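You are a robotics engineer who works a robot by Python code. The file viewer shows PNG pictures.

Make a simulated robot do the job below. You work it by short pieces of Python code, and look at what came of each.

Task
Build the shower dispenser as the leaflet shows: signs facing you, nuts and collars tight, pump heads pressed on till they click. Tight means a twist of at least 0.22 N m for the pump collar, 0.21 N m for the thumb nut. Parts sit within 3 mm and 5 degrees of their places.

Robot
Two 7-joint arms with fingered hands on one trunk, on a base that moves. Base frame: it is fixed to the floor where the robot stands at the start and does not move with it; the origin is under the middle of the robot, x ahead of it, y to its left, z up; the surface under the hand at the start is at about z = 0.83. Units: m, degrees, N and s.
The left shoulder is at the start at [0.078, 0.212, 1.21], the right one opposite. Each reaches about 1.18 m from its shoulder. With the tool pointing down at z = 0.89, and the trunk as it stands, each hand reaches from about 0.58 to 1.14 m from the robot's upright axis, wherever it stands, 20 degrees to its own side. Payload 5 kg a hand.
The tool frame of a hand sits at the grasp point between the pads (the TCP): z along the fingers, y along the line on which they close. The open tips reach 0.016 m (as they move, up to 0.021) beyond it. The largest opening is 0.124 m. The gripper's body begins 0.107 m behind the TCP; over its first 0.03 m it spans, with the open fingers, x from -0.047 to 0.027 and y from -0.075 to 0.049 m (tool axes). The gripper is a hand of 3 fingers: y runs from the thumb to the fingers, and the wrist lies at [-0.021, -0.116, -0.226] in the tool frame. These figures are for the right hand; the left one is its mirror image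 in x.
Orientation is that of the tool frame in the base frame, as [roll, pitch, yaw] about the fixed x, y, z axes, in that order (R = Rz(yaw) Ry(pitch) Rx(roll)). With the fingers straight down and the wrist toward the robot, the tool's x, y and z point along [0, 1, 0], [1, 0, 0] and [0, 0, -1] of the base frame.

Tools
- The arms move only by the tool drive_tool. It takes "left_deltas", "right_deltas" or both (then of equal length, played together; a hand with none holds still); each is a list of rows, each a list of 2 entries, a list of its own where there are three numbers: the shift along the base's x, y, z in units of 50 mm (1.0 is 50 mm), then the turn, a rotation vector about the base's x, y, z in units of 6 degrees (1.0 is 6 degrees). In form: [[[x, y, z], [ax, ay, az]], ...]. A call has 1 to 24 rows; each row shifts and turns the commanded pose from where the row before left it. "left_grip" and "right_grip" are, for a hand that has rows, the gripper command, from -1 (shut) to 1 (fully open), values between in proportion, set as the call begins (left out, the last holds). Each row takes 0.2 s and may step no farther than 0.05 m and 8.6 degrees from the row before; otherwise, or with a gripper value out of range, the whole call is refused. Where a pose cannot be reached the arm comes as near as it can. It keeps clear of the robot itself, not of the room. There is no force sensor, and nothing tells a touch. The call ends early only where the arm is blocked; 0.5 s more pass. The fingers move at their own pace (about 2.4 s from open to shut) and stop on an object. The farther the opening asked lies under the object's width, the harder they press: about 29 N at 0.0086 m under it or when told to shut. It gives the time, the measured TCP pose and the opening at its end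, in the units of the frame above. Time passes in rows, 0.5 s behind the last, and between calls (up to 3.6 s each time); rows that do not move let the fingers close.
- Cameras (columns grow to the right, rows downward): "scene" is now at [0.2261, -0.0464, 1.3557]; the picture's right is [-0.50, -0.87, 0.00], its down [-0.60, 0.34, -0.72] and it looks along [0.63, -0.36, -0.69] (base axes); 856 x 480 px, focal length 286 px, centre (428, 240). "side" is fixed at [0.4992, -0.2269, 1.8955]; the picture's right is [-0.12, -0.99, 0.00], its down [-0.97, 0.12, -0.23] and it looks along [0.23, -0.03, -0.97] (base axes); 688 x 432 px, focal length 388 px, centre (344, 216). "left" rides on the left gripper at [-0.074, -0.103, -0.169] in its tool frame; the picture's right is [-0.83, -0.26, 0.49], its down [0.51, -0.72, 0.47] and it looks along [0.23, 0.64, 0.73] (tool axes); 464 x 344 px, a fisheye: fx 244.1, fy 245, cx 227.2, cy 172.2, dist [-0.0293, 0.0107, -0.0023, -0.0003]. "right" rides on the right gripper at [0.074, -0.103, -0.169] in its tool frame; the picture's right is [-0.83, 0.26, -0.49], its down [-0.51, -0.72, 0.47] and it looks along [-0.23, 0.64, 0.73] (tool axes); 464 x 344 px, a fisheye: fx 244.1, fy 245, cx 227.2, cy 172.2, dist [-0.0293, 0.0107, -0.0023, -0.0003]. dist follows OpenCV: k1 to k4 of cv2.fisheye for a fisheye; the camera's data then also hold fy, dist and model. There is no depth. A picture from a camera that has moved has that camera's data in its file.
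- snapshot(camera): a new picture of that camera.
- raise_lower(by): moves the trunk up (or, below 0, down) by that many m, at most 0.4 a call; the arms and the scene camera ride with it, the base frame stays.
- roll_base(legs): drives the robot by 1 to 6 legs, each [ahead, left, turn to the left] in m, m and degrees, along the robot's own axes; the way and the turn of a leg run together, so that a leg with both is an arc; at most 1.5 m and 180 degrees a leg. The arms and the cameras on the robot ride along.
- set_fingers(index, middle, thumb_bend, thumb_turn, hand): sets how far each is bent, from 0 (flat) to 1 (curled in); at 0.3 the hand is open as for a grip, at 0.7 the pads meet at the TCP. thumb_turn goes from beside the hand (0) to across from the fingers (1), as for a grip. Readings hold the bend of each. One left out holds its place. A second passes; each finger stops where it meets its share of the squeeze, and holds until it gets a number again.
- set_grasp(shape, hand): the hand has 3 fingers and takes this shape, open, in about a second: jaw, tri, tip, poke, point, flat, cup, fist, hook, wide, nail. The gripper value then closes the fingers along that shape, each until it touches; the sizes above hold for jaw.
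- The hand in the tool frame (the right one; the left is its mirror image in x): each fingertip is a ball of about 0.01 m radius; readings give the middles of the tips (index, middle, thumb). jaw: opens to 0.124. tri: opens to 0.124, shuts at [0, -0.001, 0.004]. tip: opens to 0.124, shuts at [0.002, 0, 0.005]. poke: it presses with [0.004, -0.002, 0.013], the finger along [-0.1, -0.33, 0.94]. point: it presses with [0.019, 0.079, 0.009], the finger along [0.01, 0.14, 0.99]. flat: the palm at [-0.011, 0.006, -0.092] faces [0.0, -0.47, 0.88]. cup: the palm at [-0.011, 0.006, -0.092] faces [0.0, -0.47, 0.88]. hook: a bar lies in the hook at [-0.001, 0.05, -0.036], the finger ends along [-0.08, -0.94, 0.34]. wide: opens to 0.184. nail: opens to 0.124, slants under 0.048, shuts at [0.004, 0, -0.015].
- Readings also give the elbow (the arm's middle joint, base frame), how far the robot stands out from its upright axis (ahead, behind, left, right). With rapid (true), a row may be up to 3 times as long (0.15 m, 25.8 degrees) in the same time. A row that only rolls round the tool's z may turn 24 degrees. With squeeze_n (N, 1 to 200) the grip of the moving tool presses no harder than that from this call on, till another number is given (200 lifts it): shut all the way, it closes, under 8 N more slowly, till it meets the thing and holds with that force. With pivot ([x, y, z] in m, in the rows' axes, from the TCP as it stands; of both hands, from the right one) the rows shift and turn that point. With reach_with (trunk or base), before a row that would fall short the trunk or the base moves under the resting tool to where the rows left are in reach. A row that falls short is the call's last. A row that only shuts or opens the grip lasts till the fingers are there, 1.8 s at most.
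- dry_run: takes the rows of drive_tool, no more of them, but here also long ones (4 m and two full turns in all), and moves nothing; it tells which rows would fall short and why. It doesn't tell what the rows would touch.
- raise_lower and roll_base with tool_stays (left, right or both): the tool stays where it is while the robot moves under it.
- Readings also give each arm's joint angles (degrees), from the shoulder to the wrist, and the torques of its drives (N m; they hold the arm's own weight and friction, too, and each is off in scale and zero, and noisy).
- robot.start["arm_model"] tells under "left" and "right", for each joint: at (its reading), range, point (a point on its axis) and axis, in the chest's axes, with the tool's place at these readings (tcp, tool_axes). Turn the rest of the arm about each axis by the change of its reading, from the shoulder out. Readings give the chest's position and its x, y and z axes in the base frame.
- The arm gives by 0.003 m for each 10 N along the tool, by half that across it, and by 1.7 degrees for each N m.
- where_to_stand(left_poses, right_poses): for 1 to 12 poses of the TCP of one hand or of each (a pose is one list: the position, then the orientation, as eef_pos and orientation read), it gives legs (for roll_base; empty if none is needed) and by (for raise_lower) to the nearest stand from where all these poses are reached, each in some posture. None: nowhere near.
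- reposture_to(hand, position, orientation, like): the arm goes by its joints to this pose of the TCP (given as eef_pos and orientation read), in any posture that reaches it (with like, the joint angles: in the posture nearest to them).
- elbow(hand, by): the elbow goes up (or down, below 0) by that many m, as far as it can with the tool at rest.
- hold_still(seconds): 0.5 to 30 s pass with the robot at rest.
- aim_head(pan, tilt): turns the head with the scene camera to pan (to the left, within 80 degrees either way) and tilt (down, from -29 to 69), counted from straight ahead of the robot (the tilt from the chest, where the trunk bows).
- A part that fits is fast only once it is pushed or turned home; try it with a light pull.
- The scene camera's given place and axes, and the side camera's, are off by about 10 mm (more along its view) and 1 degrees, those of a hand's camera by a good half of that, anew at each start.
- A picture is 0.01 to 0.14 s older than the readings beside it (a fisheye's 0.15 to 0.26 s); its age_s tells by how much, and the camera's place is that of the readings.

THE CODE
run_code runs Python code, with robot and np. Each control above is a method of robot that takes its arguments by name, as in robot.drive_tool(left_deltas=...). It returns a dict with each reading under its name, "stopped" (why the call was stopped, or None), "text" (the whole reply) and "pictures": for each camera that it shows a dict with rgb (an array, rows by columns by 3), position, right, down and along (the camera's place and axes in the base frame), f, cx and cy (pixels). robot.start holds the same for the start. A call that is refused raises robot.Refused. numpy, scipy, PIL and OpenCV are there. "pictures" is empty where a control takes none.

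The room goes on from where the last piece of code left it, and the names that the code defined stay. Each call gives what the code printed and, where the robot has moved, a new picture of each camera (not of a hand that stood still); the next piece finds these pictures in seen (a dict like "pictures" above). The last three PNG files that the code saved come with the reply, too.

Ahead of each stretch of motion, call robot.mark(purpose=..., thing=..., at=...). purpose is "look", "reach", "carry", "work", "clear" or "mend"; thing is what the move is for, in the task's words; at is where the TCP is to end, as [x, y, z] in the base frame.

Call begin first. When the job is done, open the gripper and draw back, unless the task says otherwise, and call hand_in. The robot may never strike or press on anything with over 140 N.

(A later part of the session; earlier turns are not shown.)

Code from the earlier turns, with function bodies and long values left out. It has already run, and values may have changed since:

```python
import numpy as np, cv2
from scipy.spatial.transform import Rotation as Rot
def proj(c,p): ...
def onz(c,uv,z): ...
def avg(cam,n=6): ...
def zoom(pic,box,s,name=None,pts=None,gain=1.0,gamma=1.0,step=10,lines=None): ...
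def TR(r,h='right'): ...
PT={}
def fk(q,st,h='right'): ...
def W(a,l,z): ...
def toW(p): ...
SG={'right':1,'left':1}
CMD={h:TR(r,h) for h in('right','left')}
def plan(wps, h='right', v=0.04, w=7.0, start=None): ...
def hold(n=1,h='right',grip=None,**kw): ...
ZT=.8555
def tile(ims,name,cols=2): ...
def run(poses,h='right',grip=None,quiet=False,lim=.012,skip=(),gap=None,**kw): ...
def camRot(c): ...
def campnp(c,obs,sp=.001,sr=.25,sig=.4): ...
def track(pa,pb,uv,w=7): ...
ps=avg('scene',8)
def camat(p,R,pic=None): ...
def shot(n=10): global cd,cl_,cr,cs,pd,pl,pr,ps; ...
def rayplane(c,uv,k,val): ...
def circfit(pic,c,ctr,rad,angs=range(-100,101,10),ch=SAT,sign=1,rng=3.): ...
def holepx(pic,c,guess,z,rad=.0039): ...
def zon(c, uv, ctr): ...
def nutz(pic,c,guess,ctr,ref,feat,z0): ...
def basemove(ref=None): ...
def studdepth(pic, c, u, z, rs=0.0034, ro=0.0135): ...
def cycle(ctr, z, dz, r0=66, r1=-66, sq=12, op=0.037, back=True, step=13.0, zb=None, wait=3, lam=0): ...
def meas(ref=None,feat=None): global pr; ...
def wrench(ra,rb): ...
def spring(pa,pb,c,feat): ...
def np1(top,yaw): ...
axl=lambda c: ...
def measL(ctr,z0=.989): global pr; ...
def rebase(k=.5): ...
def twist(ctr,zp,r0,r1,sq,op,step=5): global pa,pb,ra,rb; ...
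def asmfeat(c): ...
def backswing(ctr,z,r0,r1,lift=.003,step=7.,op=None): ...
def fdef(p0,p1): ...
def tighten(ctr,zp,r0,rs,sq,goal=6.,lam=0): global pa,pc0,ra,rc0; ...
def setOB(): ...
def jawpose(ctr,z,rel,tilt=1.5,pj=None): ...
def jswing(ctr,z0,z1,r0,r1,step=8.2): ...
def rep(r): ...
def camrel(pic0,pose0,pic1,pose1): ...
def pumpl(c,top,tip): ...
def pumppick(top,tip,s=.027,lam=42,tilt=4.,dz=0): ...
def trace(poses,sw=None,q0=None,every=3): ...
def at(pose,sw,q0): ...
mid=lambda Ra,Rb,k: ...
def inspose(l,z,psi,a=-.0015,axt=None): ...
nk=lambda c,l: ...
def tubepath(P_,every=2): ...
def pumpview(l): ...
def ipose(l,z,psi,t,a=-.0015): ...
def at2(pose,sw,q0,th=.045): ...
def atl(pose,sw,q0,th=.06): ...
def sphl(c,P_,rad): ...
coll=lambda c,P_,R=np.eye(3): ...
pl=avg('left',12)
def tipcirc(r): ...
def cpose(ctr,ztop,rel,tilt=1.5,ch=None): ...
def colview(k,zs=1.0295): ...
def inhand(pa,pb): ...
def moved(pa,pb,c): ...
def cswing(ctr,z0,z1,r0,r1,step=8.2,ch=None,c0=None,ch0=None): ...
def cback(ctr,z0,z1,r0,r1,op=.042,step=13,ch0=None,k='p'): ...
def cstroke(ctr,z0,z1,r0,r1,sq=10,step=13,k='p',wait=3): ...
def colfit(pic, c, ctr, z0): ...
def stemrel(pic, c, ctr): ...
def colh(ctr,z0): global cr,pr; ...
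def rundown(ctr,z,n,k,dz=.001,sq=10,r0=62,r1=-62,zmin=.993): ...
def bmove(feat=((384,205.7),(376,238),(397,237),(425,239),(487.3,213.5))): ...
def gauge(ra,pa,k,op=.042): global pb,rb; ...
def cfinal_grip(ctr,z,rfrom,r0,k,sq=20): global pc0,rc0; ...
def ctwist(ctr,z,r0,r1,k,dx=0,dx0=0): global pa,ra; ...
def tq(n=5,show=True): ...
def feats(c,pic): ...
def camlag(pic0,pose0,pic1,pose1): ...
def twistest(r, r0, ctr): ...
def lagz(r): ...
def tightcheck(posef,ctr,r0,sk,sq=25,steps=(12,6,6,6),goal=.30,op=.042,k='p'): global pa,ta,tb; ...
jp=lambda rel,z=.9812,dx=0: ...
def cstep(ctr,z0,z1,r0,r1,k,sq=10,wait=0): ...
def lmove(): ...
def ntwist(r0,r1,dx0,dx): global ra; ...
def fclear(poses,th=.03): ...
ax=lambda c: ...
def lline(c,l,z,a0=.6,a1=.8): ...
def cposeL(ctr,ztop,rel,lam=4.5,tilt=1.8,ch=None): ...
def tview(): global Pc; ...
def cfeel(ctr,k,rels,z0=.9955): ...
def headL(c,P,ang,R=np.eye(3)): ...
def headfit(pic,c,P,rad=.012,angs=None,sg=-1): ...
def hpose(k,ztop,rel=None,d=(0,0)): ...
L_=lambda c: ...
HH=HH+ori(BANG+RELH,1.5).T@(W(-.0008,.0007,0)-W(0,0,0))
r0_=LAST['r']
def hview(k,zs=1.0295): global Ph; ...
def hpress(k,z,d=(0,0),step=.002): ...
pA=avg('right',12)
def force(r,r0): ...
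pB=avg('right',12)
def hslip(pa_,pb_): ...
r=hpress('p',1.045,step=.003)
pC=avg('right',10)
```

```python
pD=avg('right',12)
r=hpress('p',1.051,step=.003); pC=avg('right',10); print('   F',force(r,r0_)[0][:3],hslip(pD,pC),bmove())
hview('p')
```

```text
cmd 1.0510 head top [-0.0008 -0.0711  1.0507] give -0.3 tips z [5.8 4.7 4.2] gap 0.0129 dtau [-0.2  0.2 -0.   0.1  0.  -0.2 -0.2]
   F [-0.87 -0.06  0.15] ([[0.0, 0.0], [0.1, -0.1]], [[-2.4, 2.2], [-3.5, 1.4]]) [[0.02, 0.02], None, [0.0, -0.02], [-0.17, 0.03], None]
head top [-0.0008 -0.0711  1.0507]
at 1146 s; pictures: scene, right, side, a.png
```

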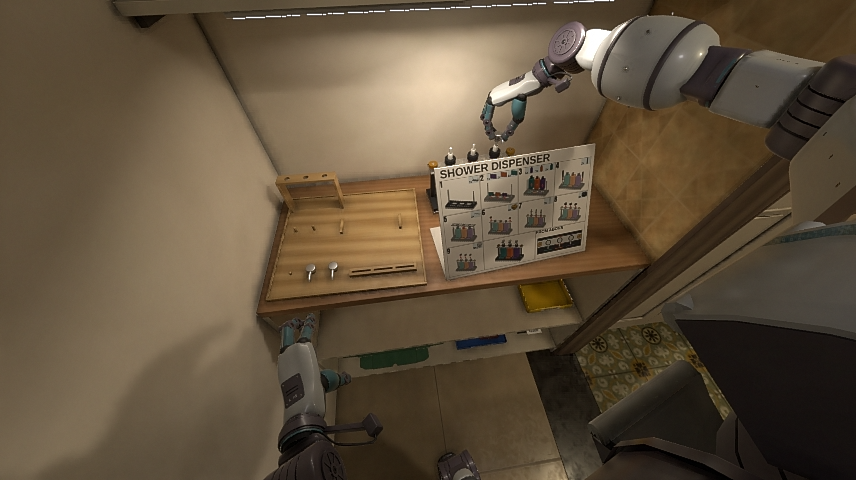

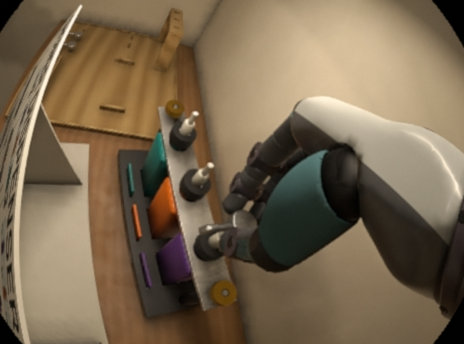

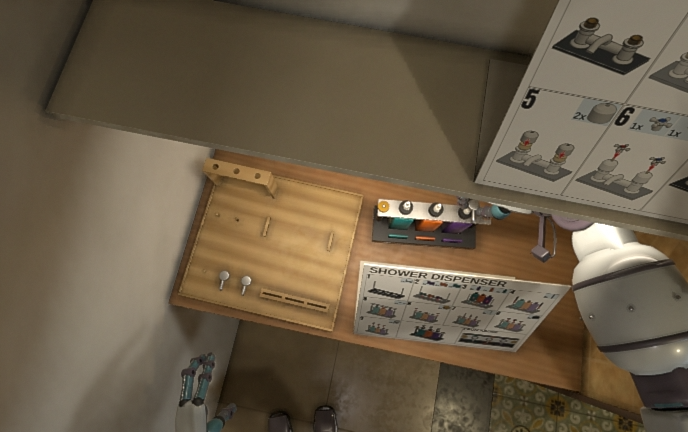

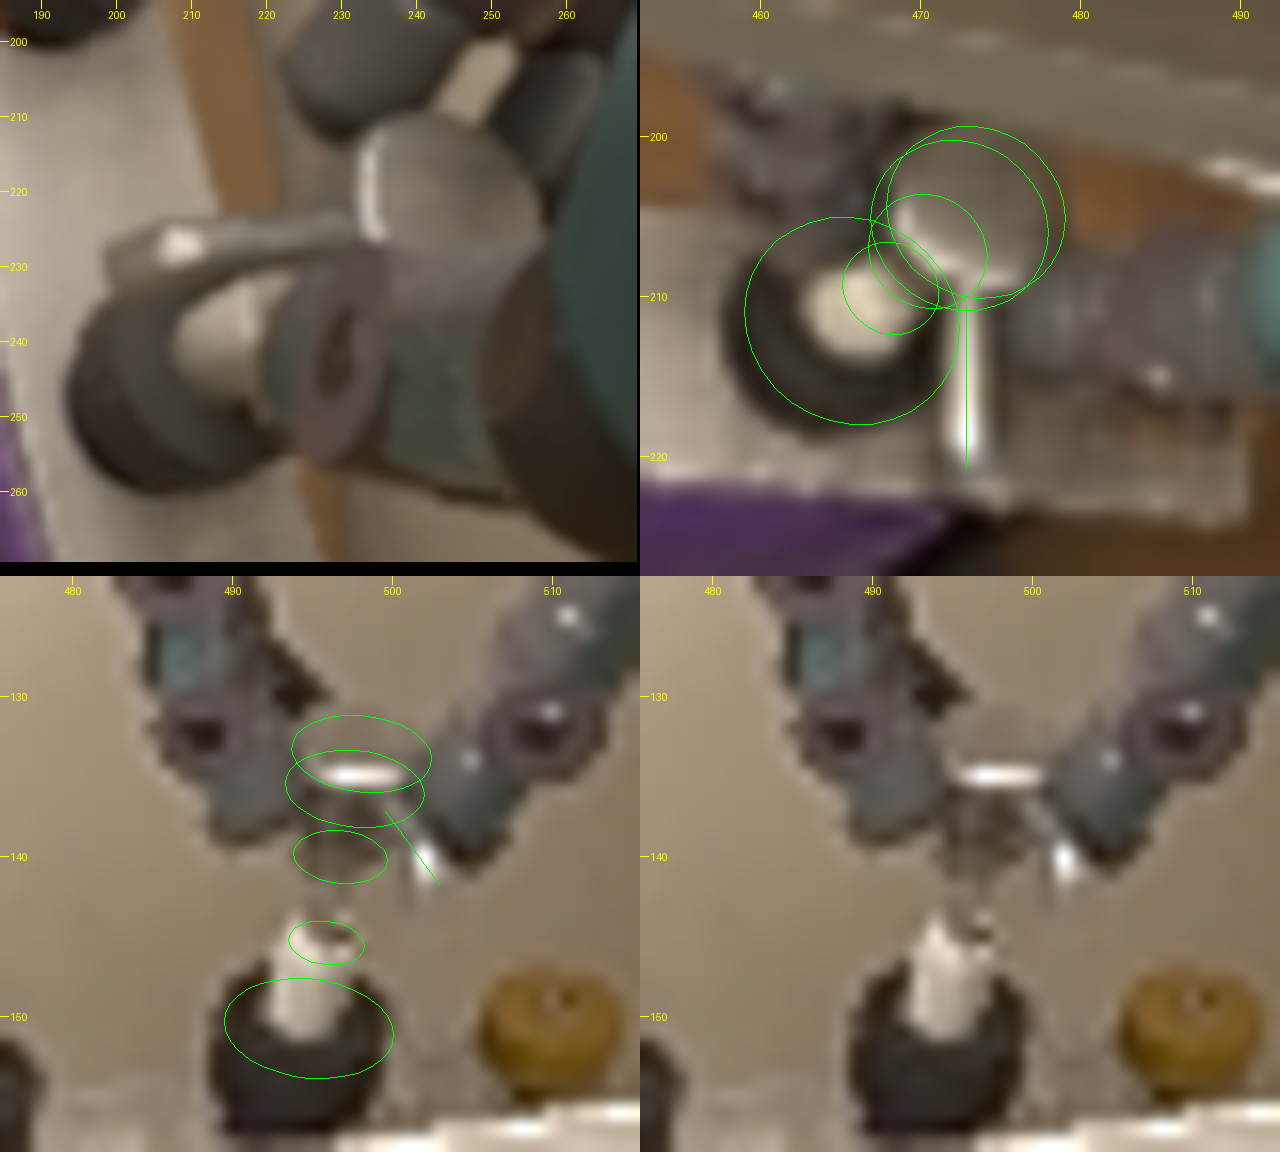

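```python
pRef=avg('right',20); cRef=camat(*CMD['right']); tRef=CMD['right']
pts=[W(-.0013,l,z) for l in (.0726,.0003) for z in (1.029,.995)]+[W(0,.125,.986),W(0,-.124,.986),W(-.021,-.138,.972),W(.021,-.138,.972),W(-.021,.138,.972)]+[W(-.05,l,.868) for l in (-.097,-.047,-.025,.025,.047,.097)]+[W(-.061,-.139,ZT),W(-.061,.139,ZT),W(-.012,-.071,.985),PT['tray BR'],PT['foot BL'],PT['leaf TL'],PT['head3'],PT['rack h3']]
zoom(pRef,(0,0,300,344),3,'a.png',pts=[proj(cRef,P) for P in pts],gamma=.7,step=50)
```

```text
at 1146 s; pictures: a.png
```

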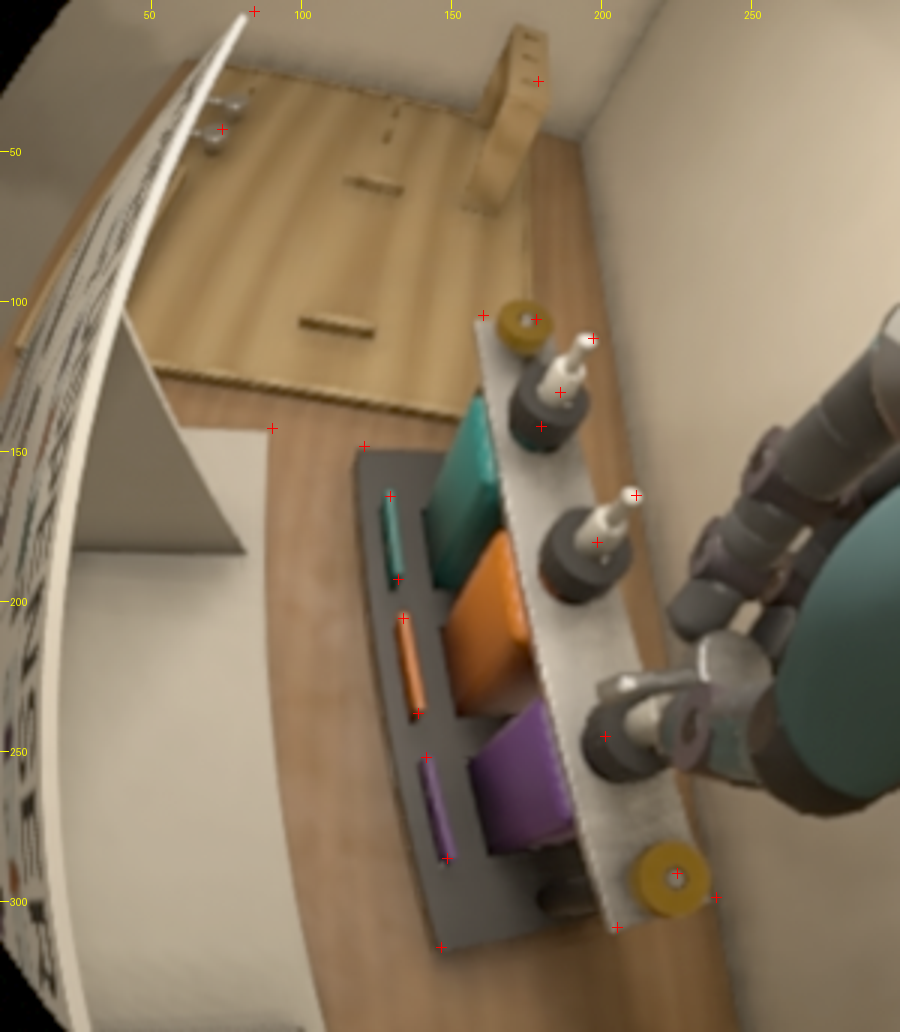

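```python
import io,contextlib
FE=[((175,107),.986),((195,114),1.029),((180,140),.985),((209,165),1.029),((190,190),.985),((225,292),.986),((205,308),.972),((129,165),.868),((131,192),.868),((133,206),.868),((139,236),.868),((142,255),.868),((149,284),.868),((120,151),.8555),((148,314),.8555),((80,183),.834),((88,144),.834),((102,107),.843),((124,110),.843),((131,63),.843),((182,298),.86)]
def relpose(pb_,pa_=None,c=None,fe=None,t0_=None):
    pa_=pRef if pa_ is None else pa_; c=cRef if c is None else c; fe=FE if fe is None else fe; t0_=tRef if t0_ is None else t0_
    ob=[]
    for uv,z in fe:
        P=onz(c,uv,z); u2,sc=track(pa_,pb_,uv,7)
        if sc>.93: ob.append((P,u2))
    with contextlib.redirect_stdout(io.StringIO()): c2=campnp(c,ob,sp=.02,sr=2,sig=.2)
    Q=camRot(c2)@camRot(c).T; p=np.array(c2['position'])+Q@(t0_[0]-np.array(c['position']))
    res=np.sqrt(np.mean([np.sum((proj(c2,P)-u)**2) for P,u in ob]))
    return toW(p+Q@t0_[1]@HH),np.degrees(Rot.from_matrix(Q).as_rotvec()),len(ob),res
for nm,p_ in (('cmd1.040 down',pA),('cmd1.029',pB),('cmd1.045 up',pD),('now',pC)):
    o=relpose(p_); print(nm,o[0].round(4),o[1].round(2),o[2],round(o[3],2))
tile([zoom(p_,(190,205,262,262),8,gamma=.7) for p_ in (pA,pB,pD,pRef)],'a.png')
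```

```text
cmd1.040 down [-0.001  -0.0717  1.0444] [0.04 0.02 0.03] 20 0.34
cmd1.029 [-0.0017 -0.0715  1.0383] [-0.03 -0.29  0.02] 20 0.28
cmd1.045 up [-0.0006 -0.0721  1.0424] [0.12 0.11 0.05] 21 0.24
now [-0.0015 -0.0714  1.051 ] [-0.  0. -0.] 21 0.02
at 1146 s; pictures: a.png
```

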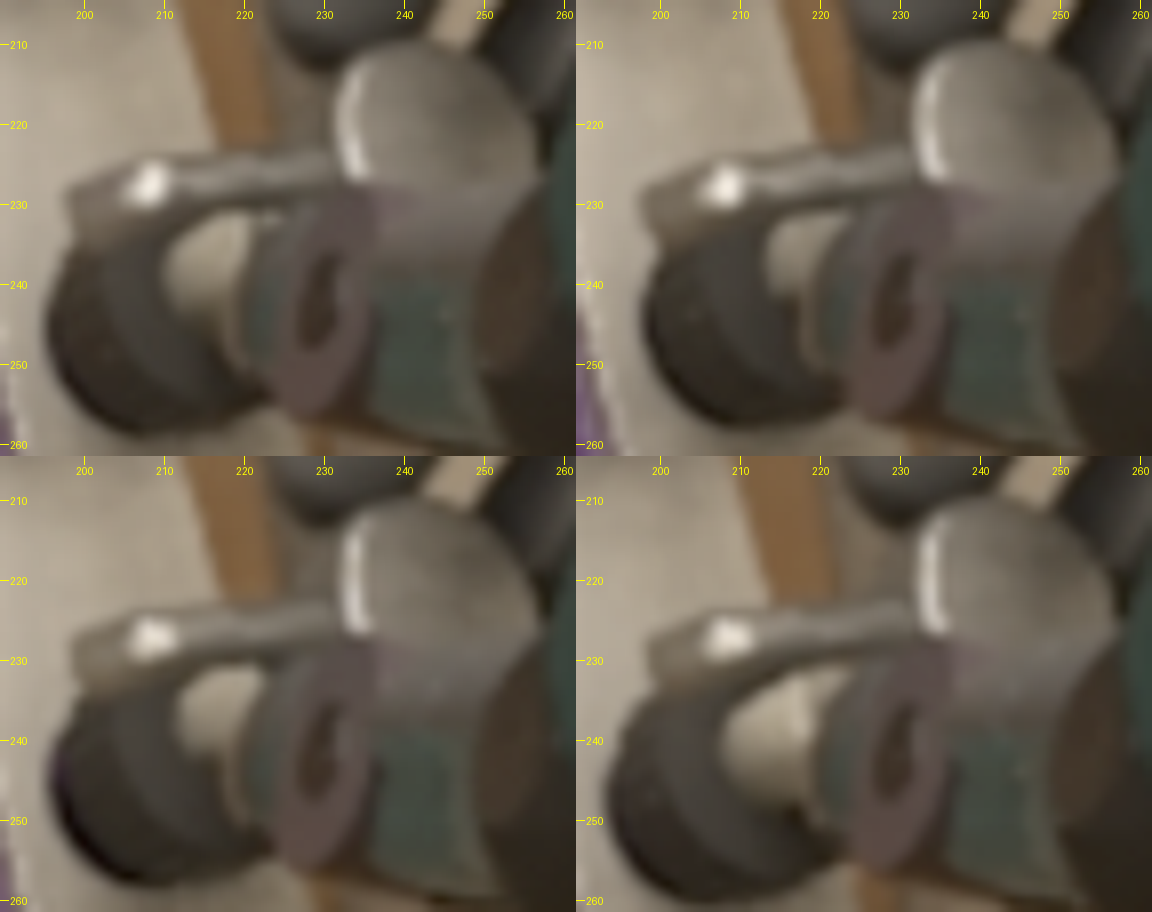

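```python
robot.mark(purpose='work',thing='pump head',at=list(map(float,hpose('p',1.039)[0])))
LOG=[]
def hstep(k,z,step=.002):
    r=run([hpose(k,z)] if abs(CMD['right'][0][2]-hpose(k,z)[0][2])<.0031 else plan([(*hpose(k,z),step)]),lim=.008,skip=('pump'+k.upper(),),quiet=True)
    p_=avg('right',12); o=relpose(p_); F=force(r,r0_)[0]; p,R=TR(r)
    hs=np.round(track(pRef,p_,(236,214),5)[0]-(236,214),1)
    print('cmd %.4f pnp z %.4f give %.1f | read %.4f | Fz %.1f | xy'%(z,o[0][2],(o[0][2]-z)*1000,(p+R@HH)[2],F[2]),o[0][:2].round(4),'head px',hs); LOG.append((z,o[0][2],F[2],p_)); return r
for z in (1.046,1.043,1.0405,1.0385,1.037,1.0355,1.034,1.0325,1.031,1.029): r=hstep('p',z)
```

```text
cmd 1.0460 pnp z 1.0465 give 0.5 | read 1.0479 | Fz -2.0 | xy [-0.0015 -0.0716] head px [ 0.1 -0. ]
cmd 1.0430 pnp z 1.0448 give 1.8 | read 1.0456 | Fz -4.7 | xy [-0.0015 -0.0715] head px [ 0.2 -0.4]
cmd 1.0405 pnp z 1.0444 give 3.9 | read 1.0455 | Fz -5.6 | xy [-0.0017 -0.0714] head px [ 0.2 -0.4]
cmd 1.0385 pnp z 1.0427 give 4.2 | read 1.0448 | Fz -8.4 | xy [-0.0011 -0.0712] head px [ 0.2 -0.4]
cmd 1.0370 pnp z 1.0425 give 5.5 | read 1.0429 | Fz -8.6 | xy [-0.0015 -0.0713] head px [ 0.2 -0.4]
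cmd 1.0355 pnp z 1.0399 give 4.4 | read 1.0407 | Fz -7.2 | xy [-0.0014 -0.0714] head px [ 0.2 -0.4]
cmd 1.0340 pnp z 1.0389 give 4.9 | read 1.0405 | Fz -7.0 | xy [-0.0014 -0.0713] head px [ 0.2 -0.4]
cmd 1.0325 pnp z 1.0385 give 6.0 | read 1.0398 | Fz -9.8 | xy [-0.0014 -0.0711] head px [ 0.2 -0.4]
cmd 1.0310 pnp z 1.0375 give 6.5 | read 1.0396 | Fz -10.6 | xy [-0.0013 -0.0709] head px [ 0.3 -0.4]
cmd 1.0290 pnp z 1.0377 give 8.7 | read 1.0387 | Fz -13.7 | xy [-0.0018 -0.0714] head px [ 0.3 -0.5]
at 1152 s; pictures: scene, right, side
```

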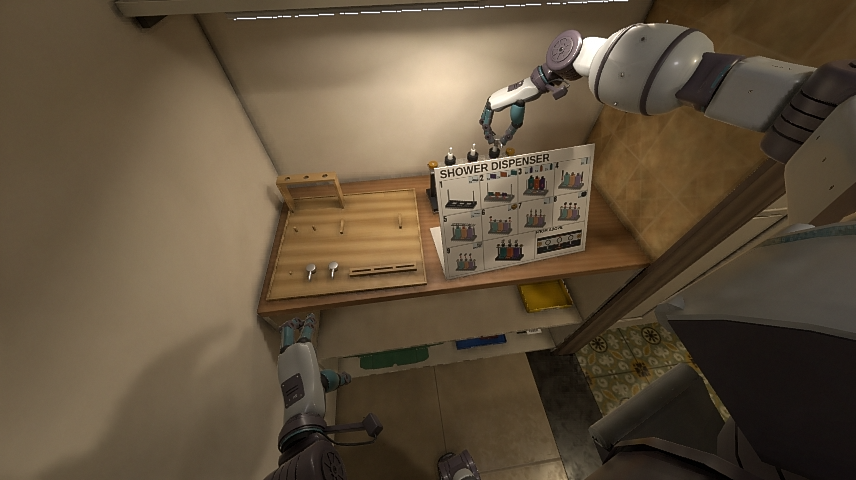

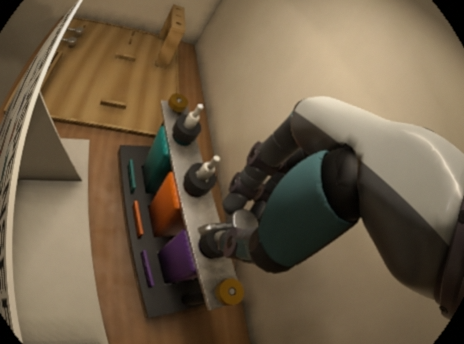

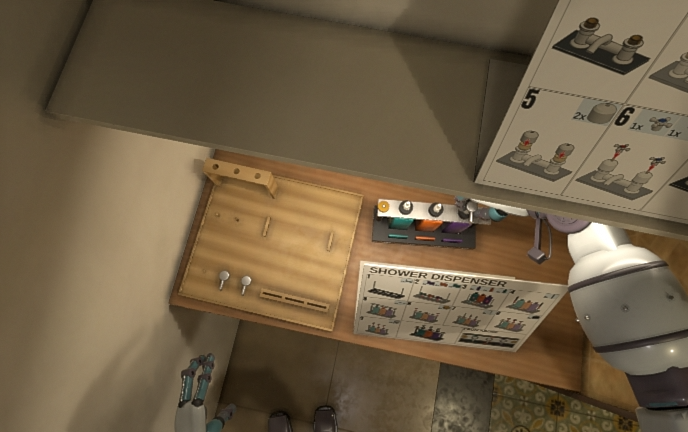

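```python
r=hold(1,grip=-1,squeeze_n=40,quiet=True,skip=('pumpP',)); rep(r)
for z in (1.021,1.015,1.010,1.006):
    r=hstep('p',z,step=.004); hs=track(pRef,LOG[-1][3],(236,214),5)[0]-(236,214)
    if np.linalg.norm(hs)>2.2 or r['stopped']: print('slip'); break
print(bmove()); hview('p')
```

```text
gap 0.0144 tips [[9.0, 14.6, 4.1], [-16.4, 15.7, 3.5], [1.0, -19.1, 3.1]] off [0.8 0.9 9.7] [-0.01 -0.28 -0.43] [-0.22, 0.47, 0.22] None
cmd 1.0210 pnp z 1.0367 give 15.7 | read 1.0380 | Fz -25.8 | xy [-0.0017 -0.0708] head px [ 0.7 -0.3]
cmd 1.0150 pnp z 1.0358 give 20.8 | read 1.0359 | Fz -34.7 | xy [-0.0017 -0.0705] head px [ 1.3 -0.7]
cmd 1.0100 pnp z 1.0350 give 25.0 | read 1.0373 | Fz -42.7 | xy [-0.0016 -0.0701] head px [ 1.4 -0.6]
cmd 1.0060 pnp z 1.0343 give 28.3 | read 1.0351 | Fz -46.6 | xy [-0.0016 -0.0697] head px [ 1.6 -0.5]
[[0.02, 0.0], [0.04, 0.28], [-0.04, -0.02], [0.23, 0.04], None]
head top [-0.0017 -0.0699  1.0351]
at 1155 s; pictures: scene, right, side, a.png
```

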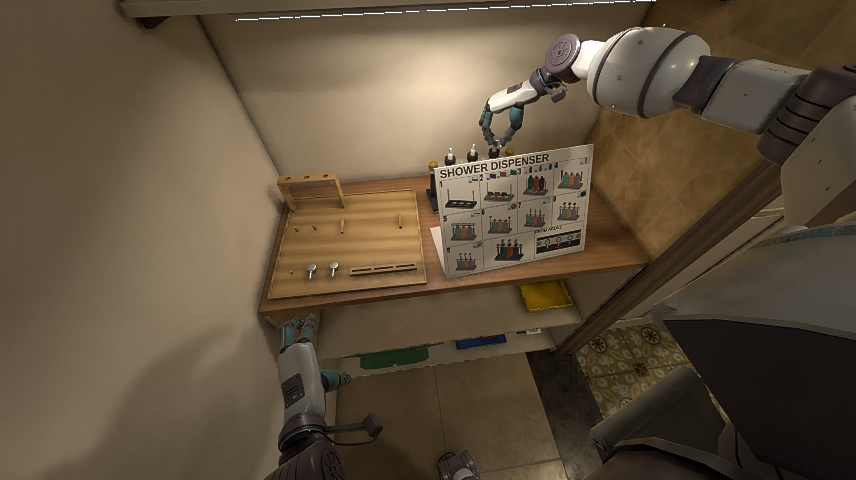

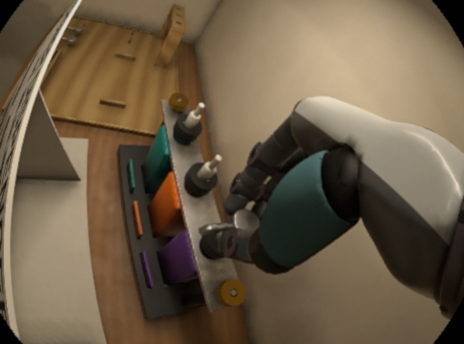

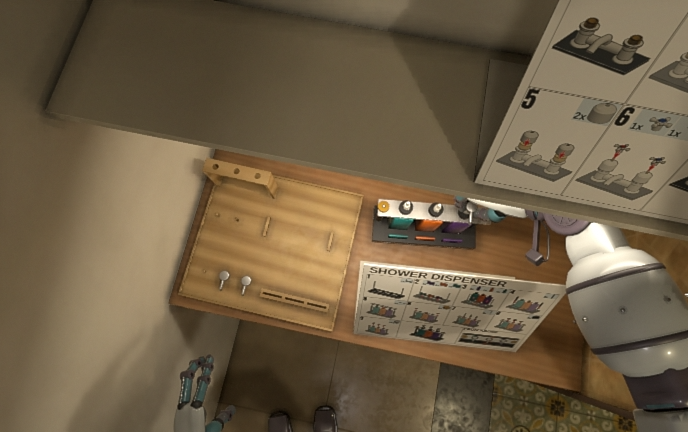

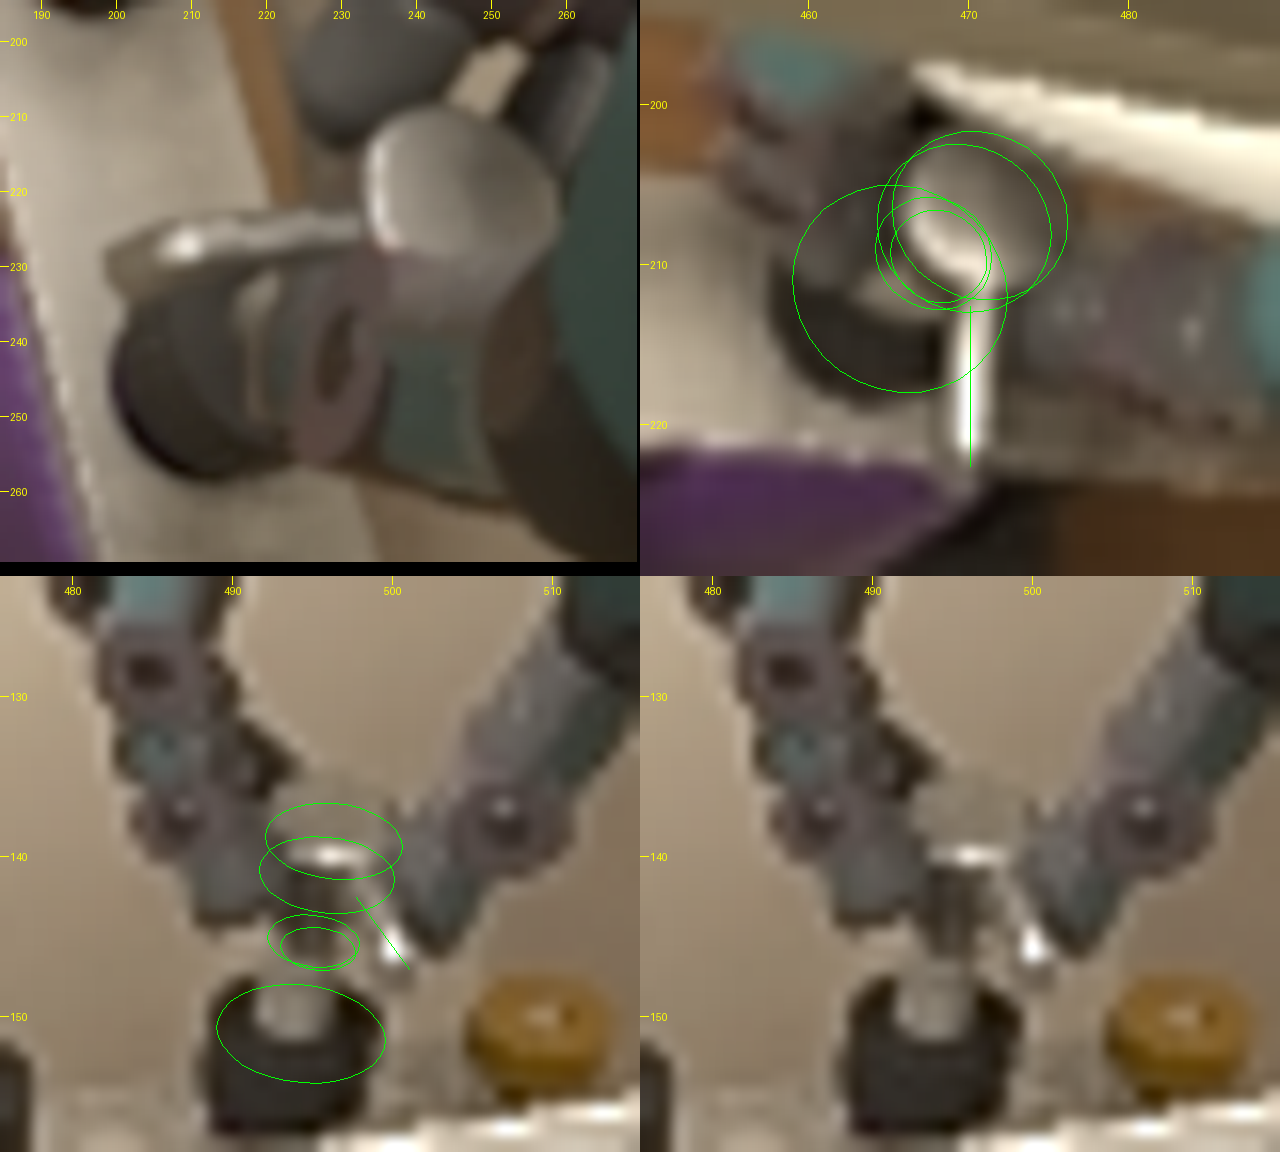

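```python
def gapHC(p_,ref):
    # head against collar, in the hand picture (px)
    a=track(ref,p_,(236,214),5)[0]-(236,214); b=track(ref,p_,(202,252),6)[0]-(202,252); c_=track(ref,p_,(229,291),7)[0]-(229,291); return 'head-collar',(a-b).round(1),'collar-nut',(b-c_).round(1)
ref=LOG[9][3]
print(gapHC(LOG[-1][3],ref))
r=hstep('p',1.036,step=.01); print(gapHC(LOG[-1][3],ref))
for z in (1.039,1.041):
    r=hstep('p',z); print(gapHC(LOG[-1][3],ref))
```

```text
('head-collar', array([ 0.2, -0.8]), 'collar-nut', array([-0.5, -0.5]))
cmd 1.0360 pnp z 1.0375 give 1.5 | read 1.0386 | Fz -4.0 | xy [-0.0017 -0.0711] head px [ 1.3 -0.1]
('head-collar', array([0.5, 0.3]), 'collar-nut', array([ 0.3, -0.1]))
cmd 1.0390 pnp z 1.0377 give -1.3 | read 1.0390 | Fz -1.4 | xy [-0.0014 -0.0711] head px [ 1.2 -0.3]
('head-collar', array([0.7, 0.1]), 'collar-nut', array([ 0.3, -0.1]))
cmd 1.0410 pnp z 1.0390 give -2.0 | read 1.0407 | Fz 4.5 | xy [-0.0015 -0.0712] head px [1.2 0.2]
('head-collar', array([1. , 0.4]), 'collar-nut', array([ 0.3, -0. ]))
at 1160 s; pictures: scene, right, left, side
```

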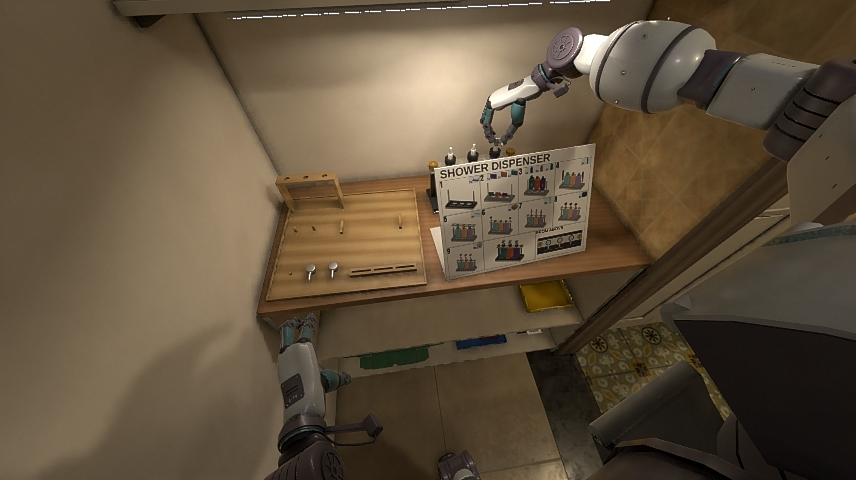

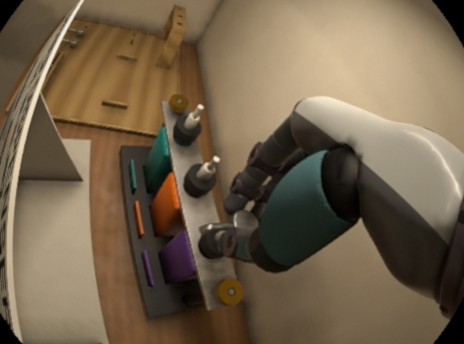

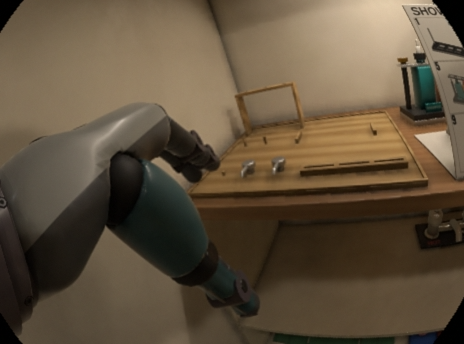

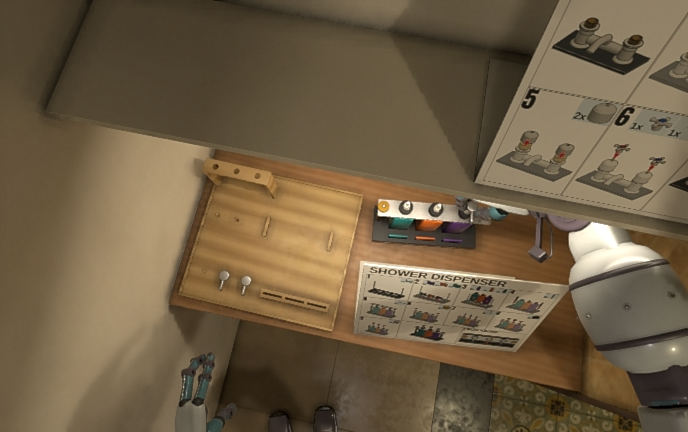

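```python
for z in (1.043,1.045):
    r=hstep('p',z); print(gapHC(LOG[-1][3],ref))
tile([zoom(p_,(180,205,262,275),7,gamma=.7) for p_ in (ref,LOG[-4][3],LOG[-2][3],LOG[-1][3])],'a.png')
```

```text
cmd 1.0430 pnp z 1.0391 give -3.9 | read 1.0416 | Fz 8.2 | xy [-0.0011 -0.0715] head px [0.6 0.2]
('head-collar', array([1. , 0.6]), 'collar-nut', array([0.5, 0.1]))
cmd 1.0450 pnp z 1.0405 give -4.5 | read 1.0430 | Fz 8.4 | xy [-0.0012 -0.0717] head px [0.5 0.3]
('head-collar', array([1.4, 0.6]), 'collar-nut', array([0.6, 0.4]))
at 1161 s; pictures: scene, side, a.png
```

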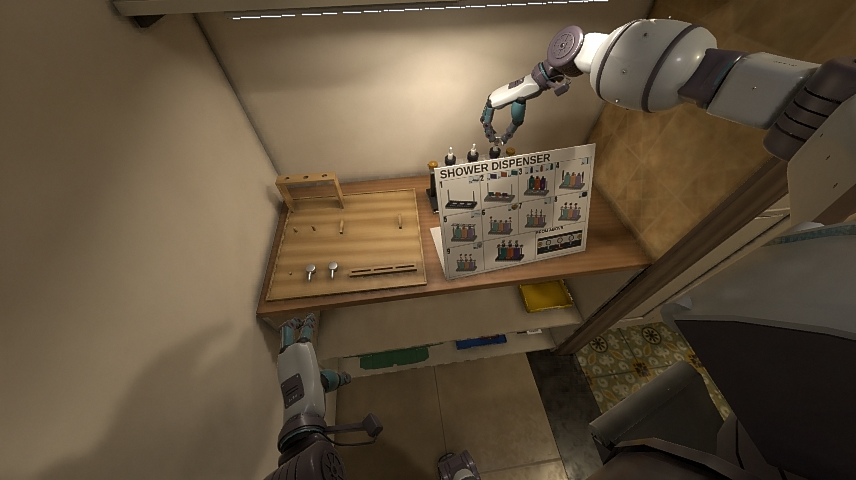

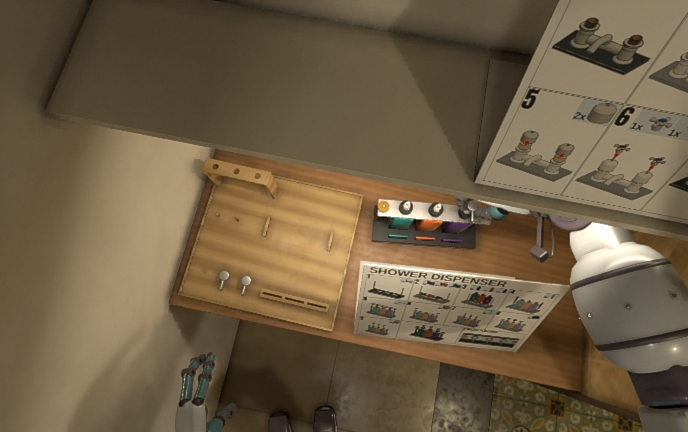

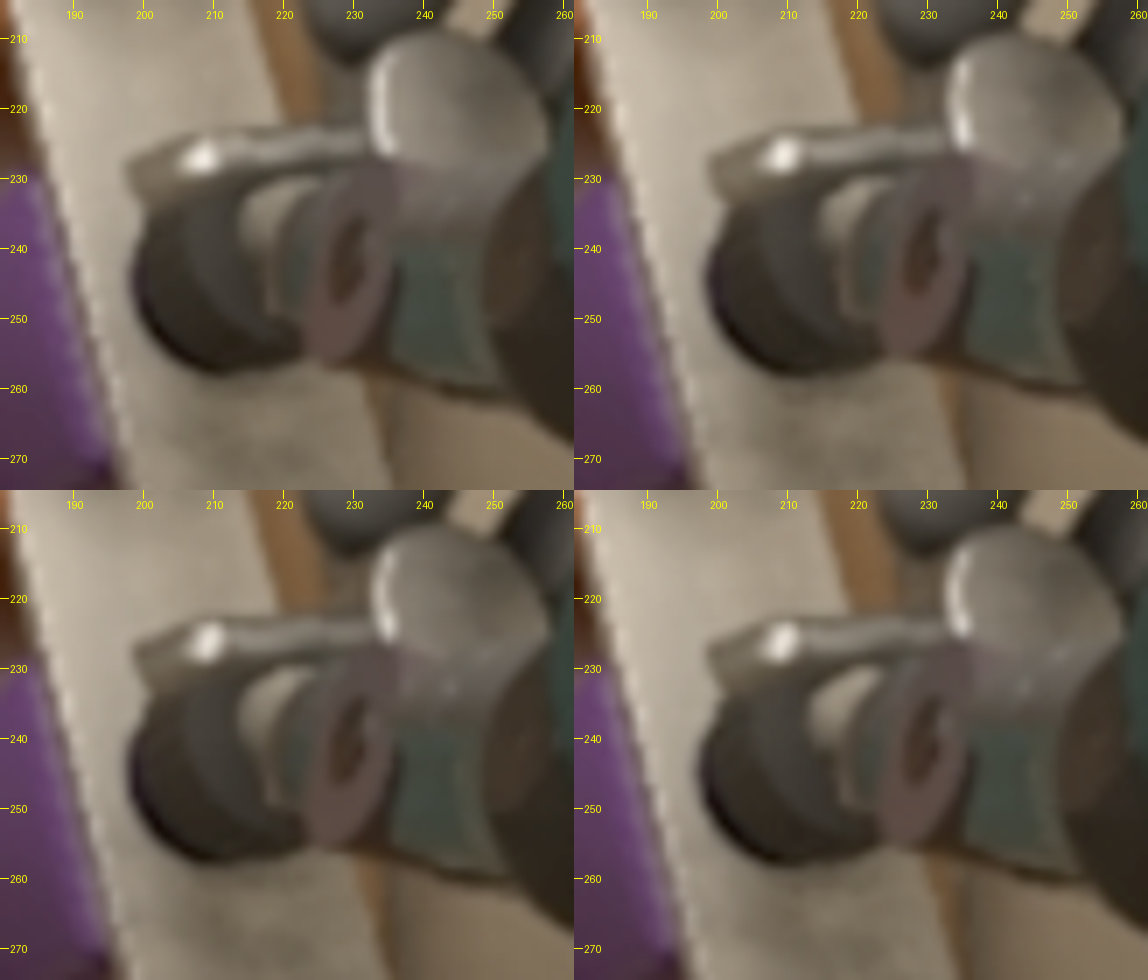

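```python
r=hstep('p',1.0475); print(gapHC(LOG[-1][3],ref),bmove())
shot(16)
tile([zoom(p_,(180,205,262,275),7,gamma=.7) for p_ in (LOG[-3][3],LOG[-1][3])]+[zoom(pl,(210,155,295,190),7,gamma=.7),zoom(ps,(278,255,345,290),8,gamma=.7)],'a.png')
```

```text
cmd 1.0475 pnp z 1.0484 give 0.9 | read 1.0494 | Fz -0.4 | xy [-0.0008 -0.0717] head px [ 1.2 -0.3]
('head-collar', array([ 5.2, -1.8]), 'collar-nut', array([1.7, 1.3])) [[0.02, 0.0], [0.04, 0.28], [0.04, 0.01], [0.4, 0.06], None]
at 1161 s; pictures: scene, right, side, a.png
```

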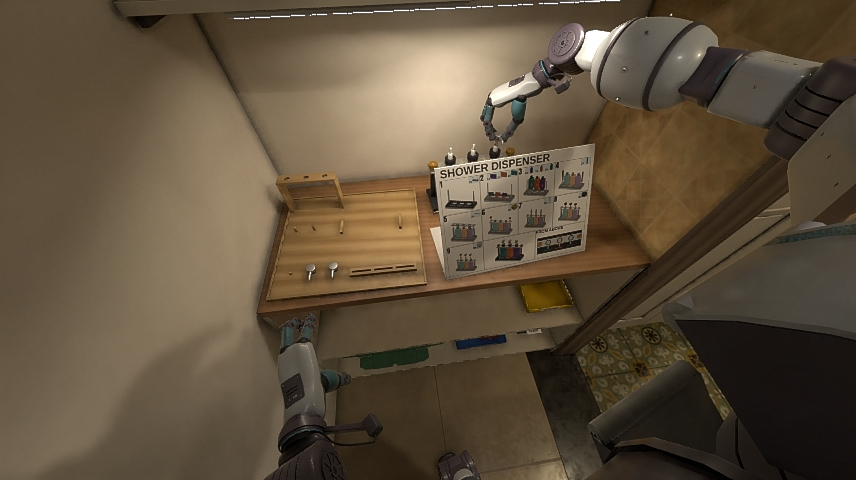

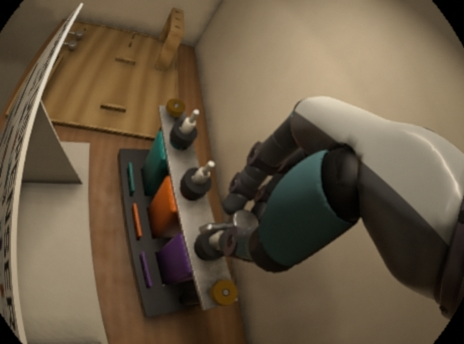

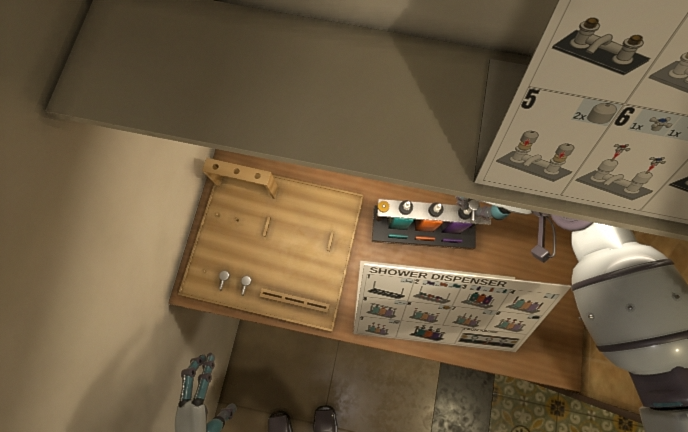

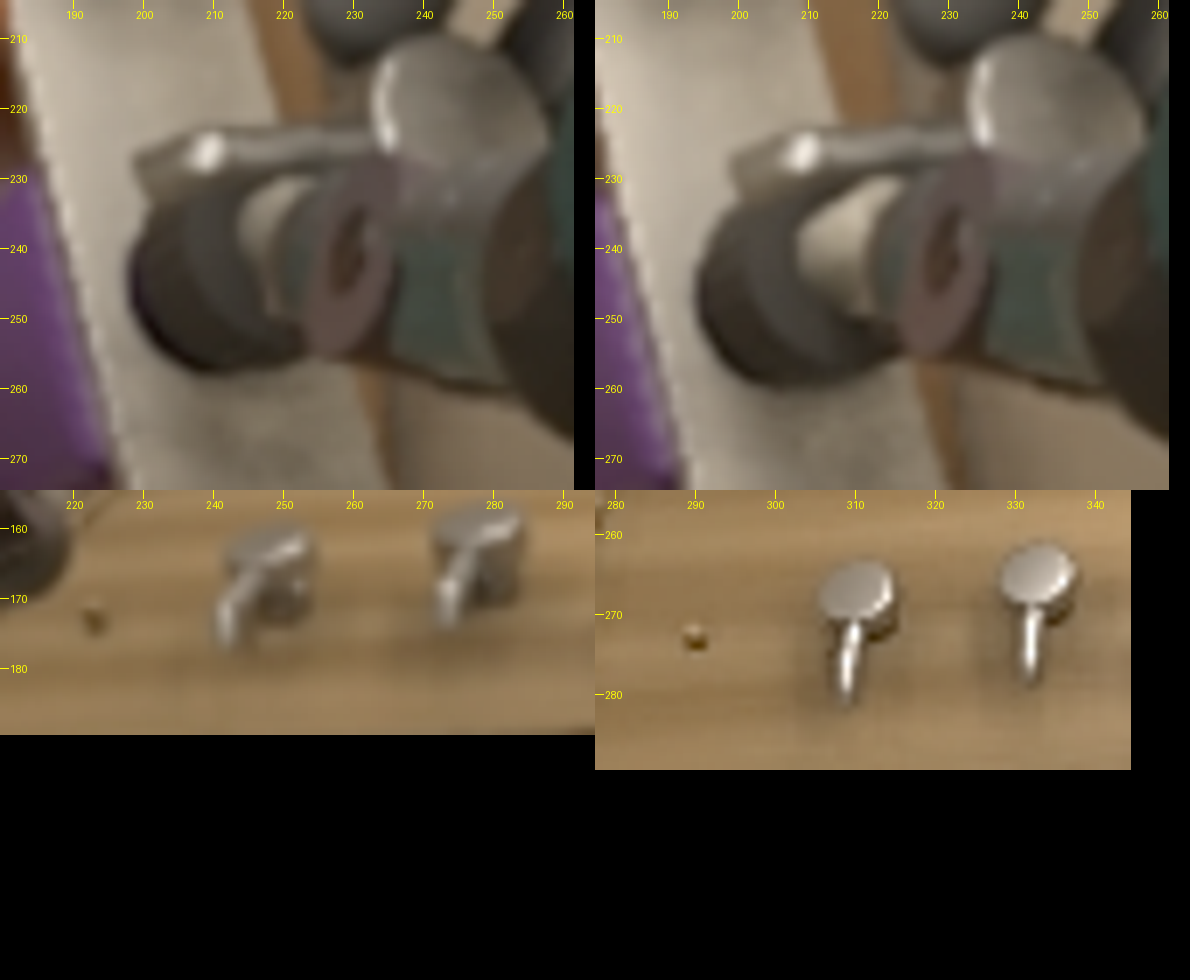

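```python
robot.mark(purpose='mend',thing='pump head',at=list(map(float,hpose('p',1.038)[0])))
r=hstep('p',1.023,step=.004); print(gapHC(LOG[-1][3],ref))
r=hstep('p',1.0395,step=.008); print(gapHC(LOG[-1][3],ref))
hview('p')
```

```text
cmd 1.0230 pnp z 1.0360 give 13.0 | read 1.0377 | Fz -23.8 | xy [-0.0017 -0.0708] head px [ 1.6 -0.2]
('head-collar', array([ 0.5, -0.3]), 'collar-nut', array([-0.2,  0. ]))
cmd 1.0395 pnp z 1.0381 give -1.4 | read 1.0405 | Fz 1.6 | xy [-0.0014 -0.0715] head px [1.4 0. ]
('head-collar', array([1.3, 0.5]), 'collar-nut', array([0.3, 0.2]))
head top [-0.0014 -0.0709  1.0405]
at 1165 s; pictures: scene, right, side, a.png
```

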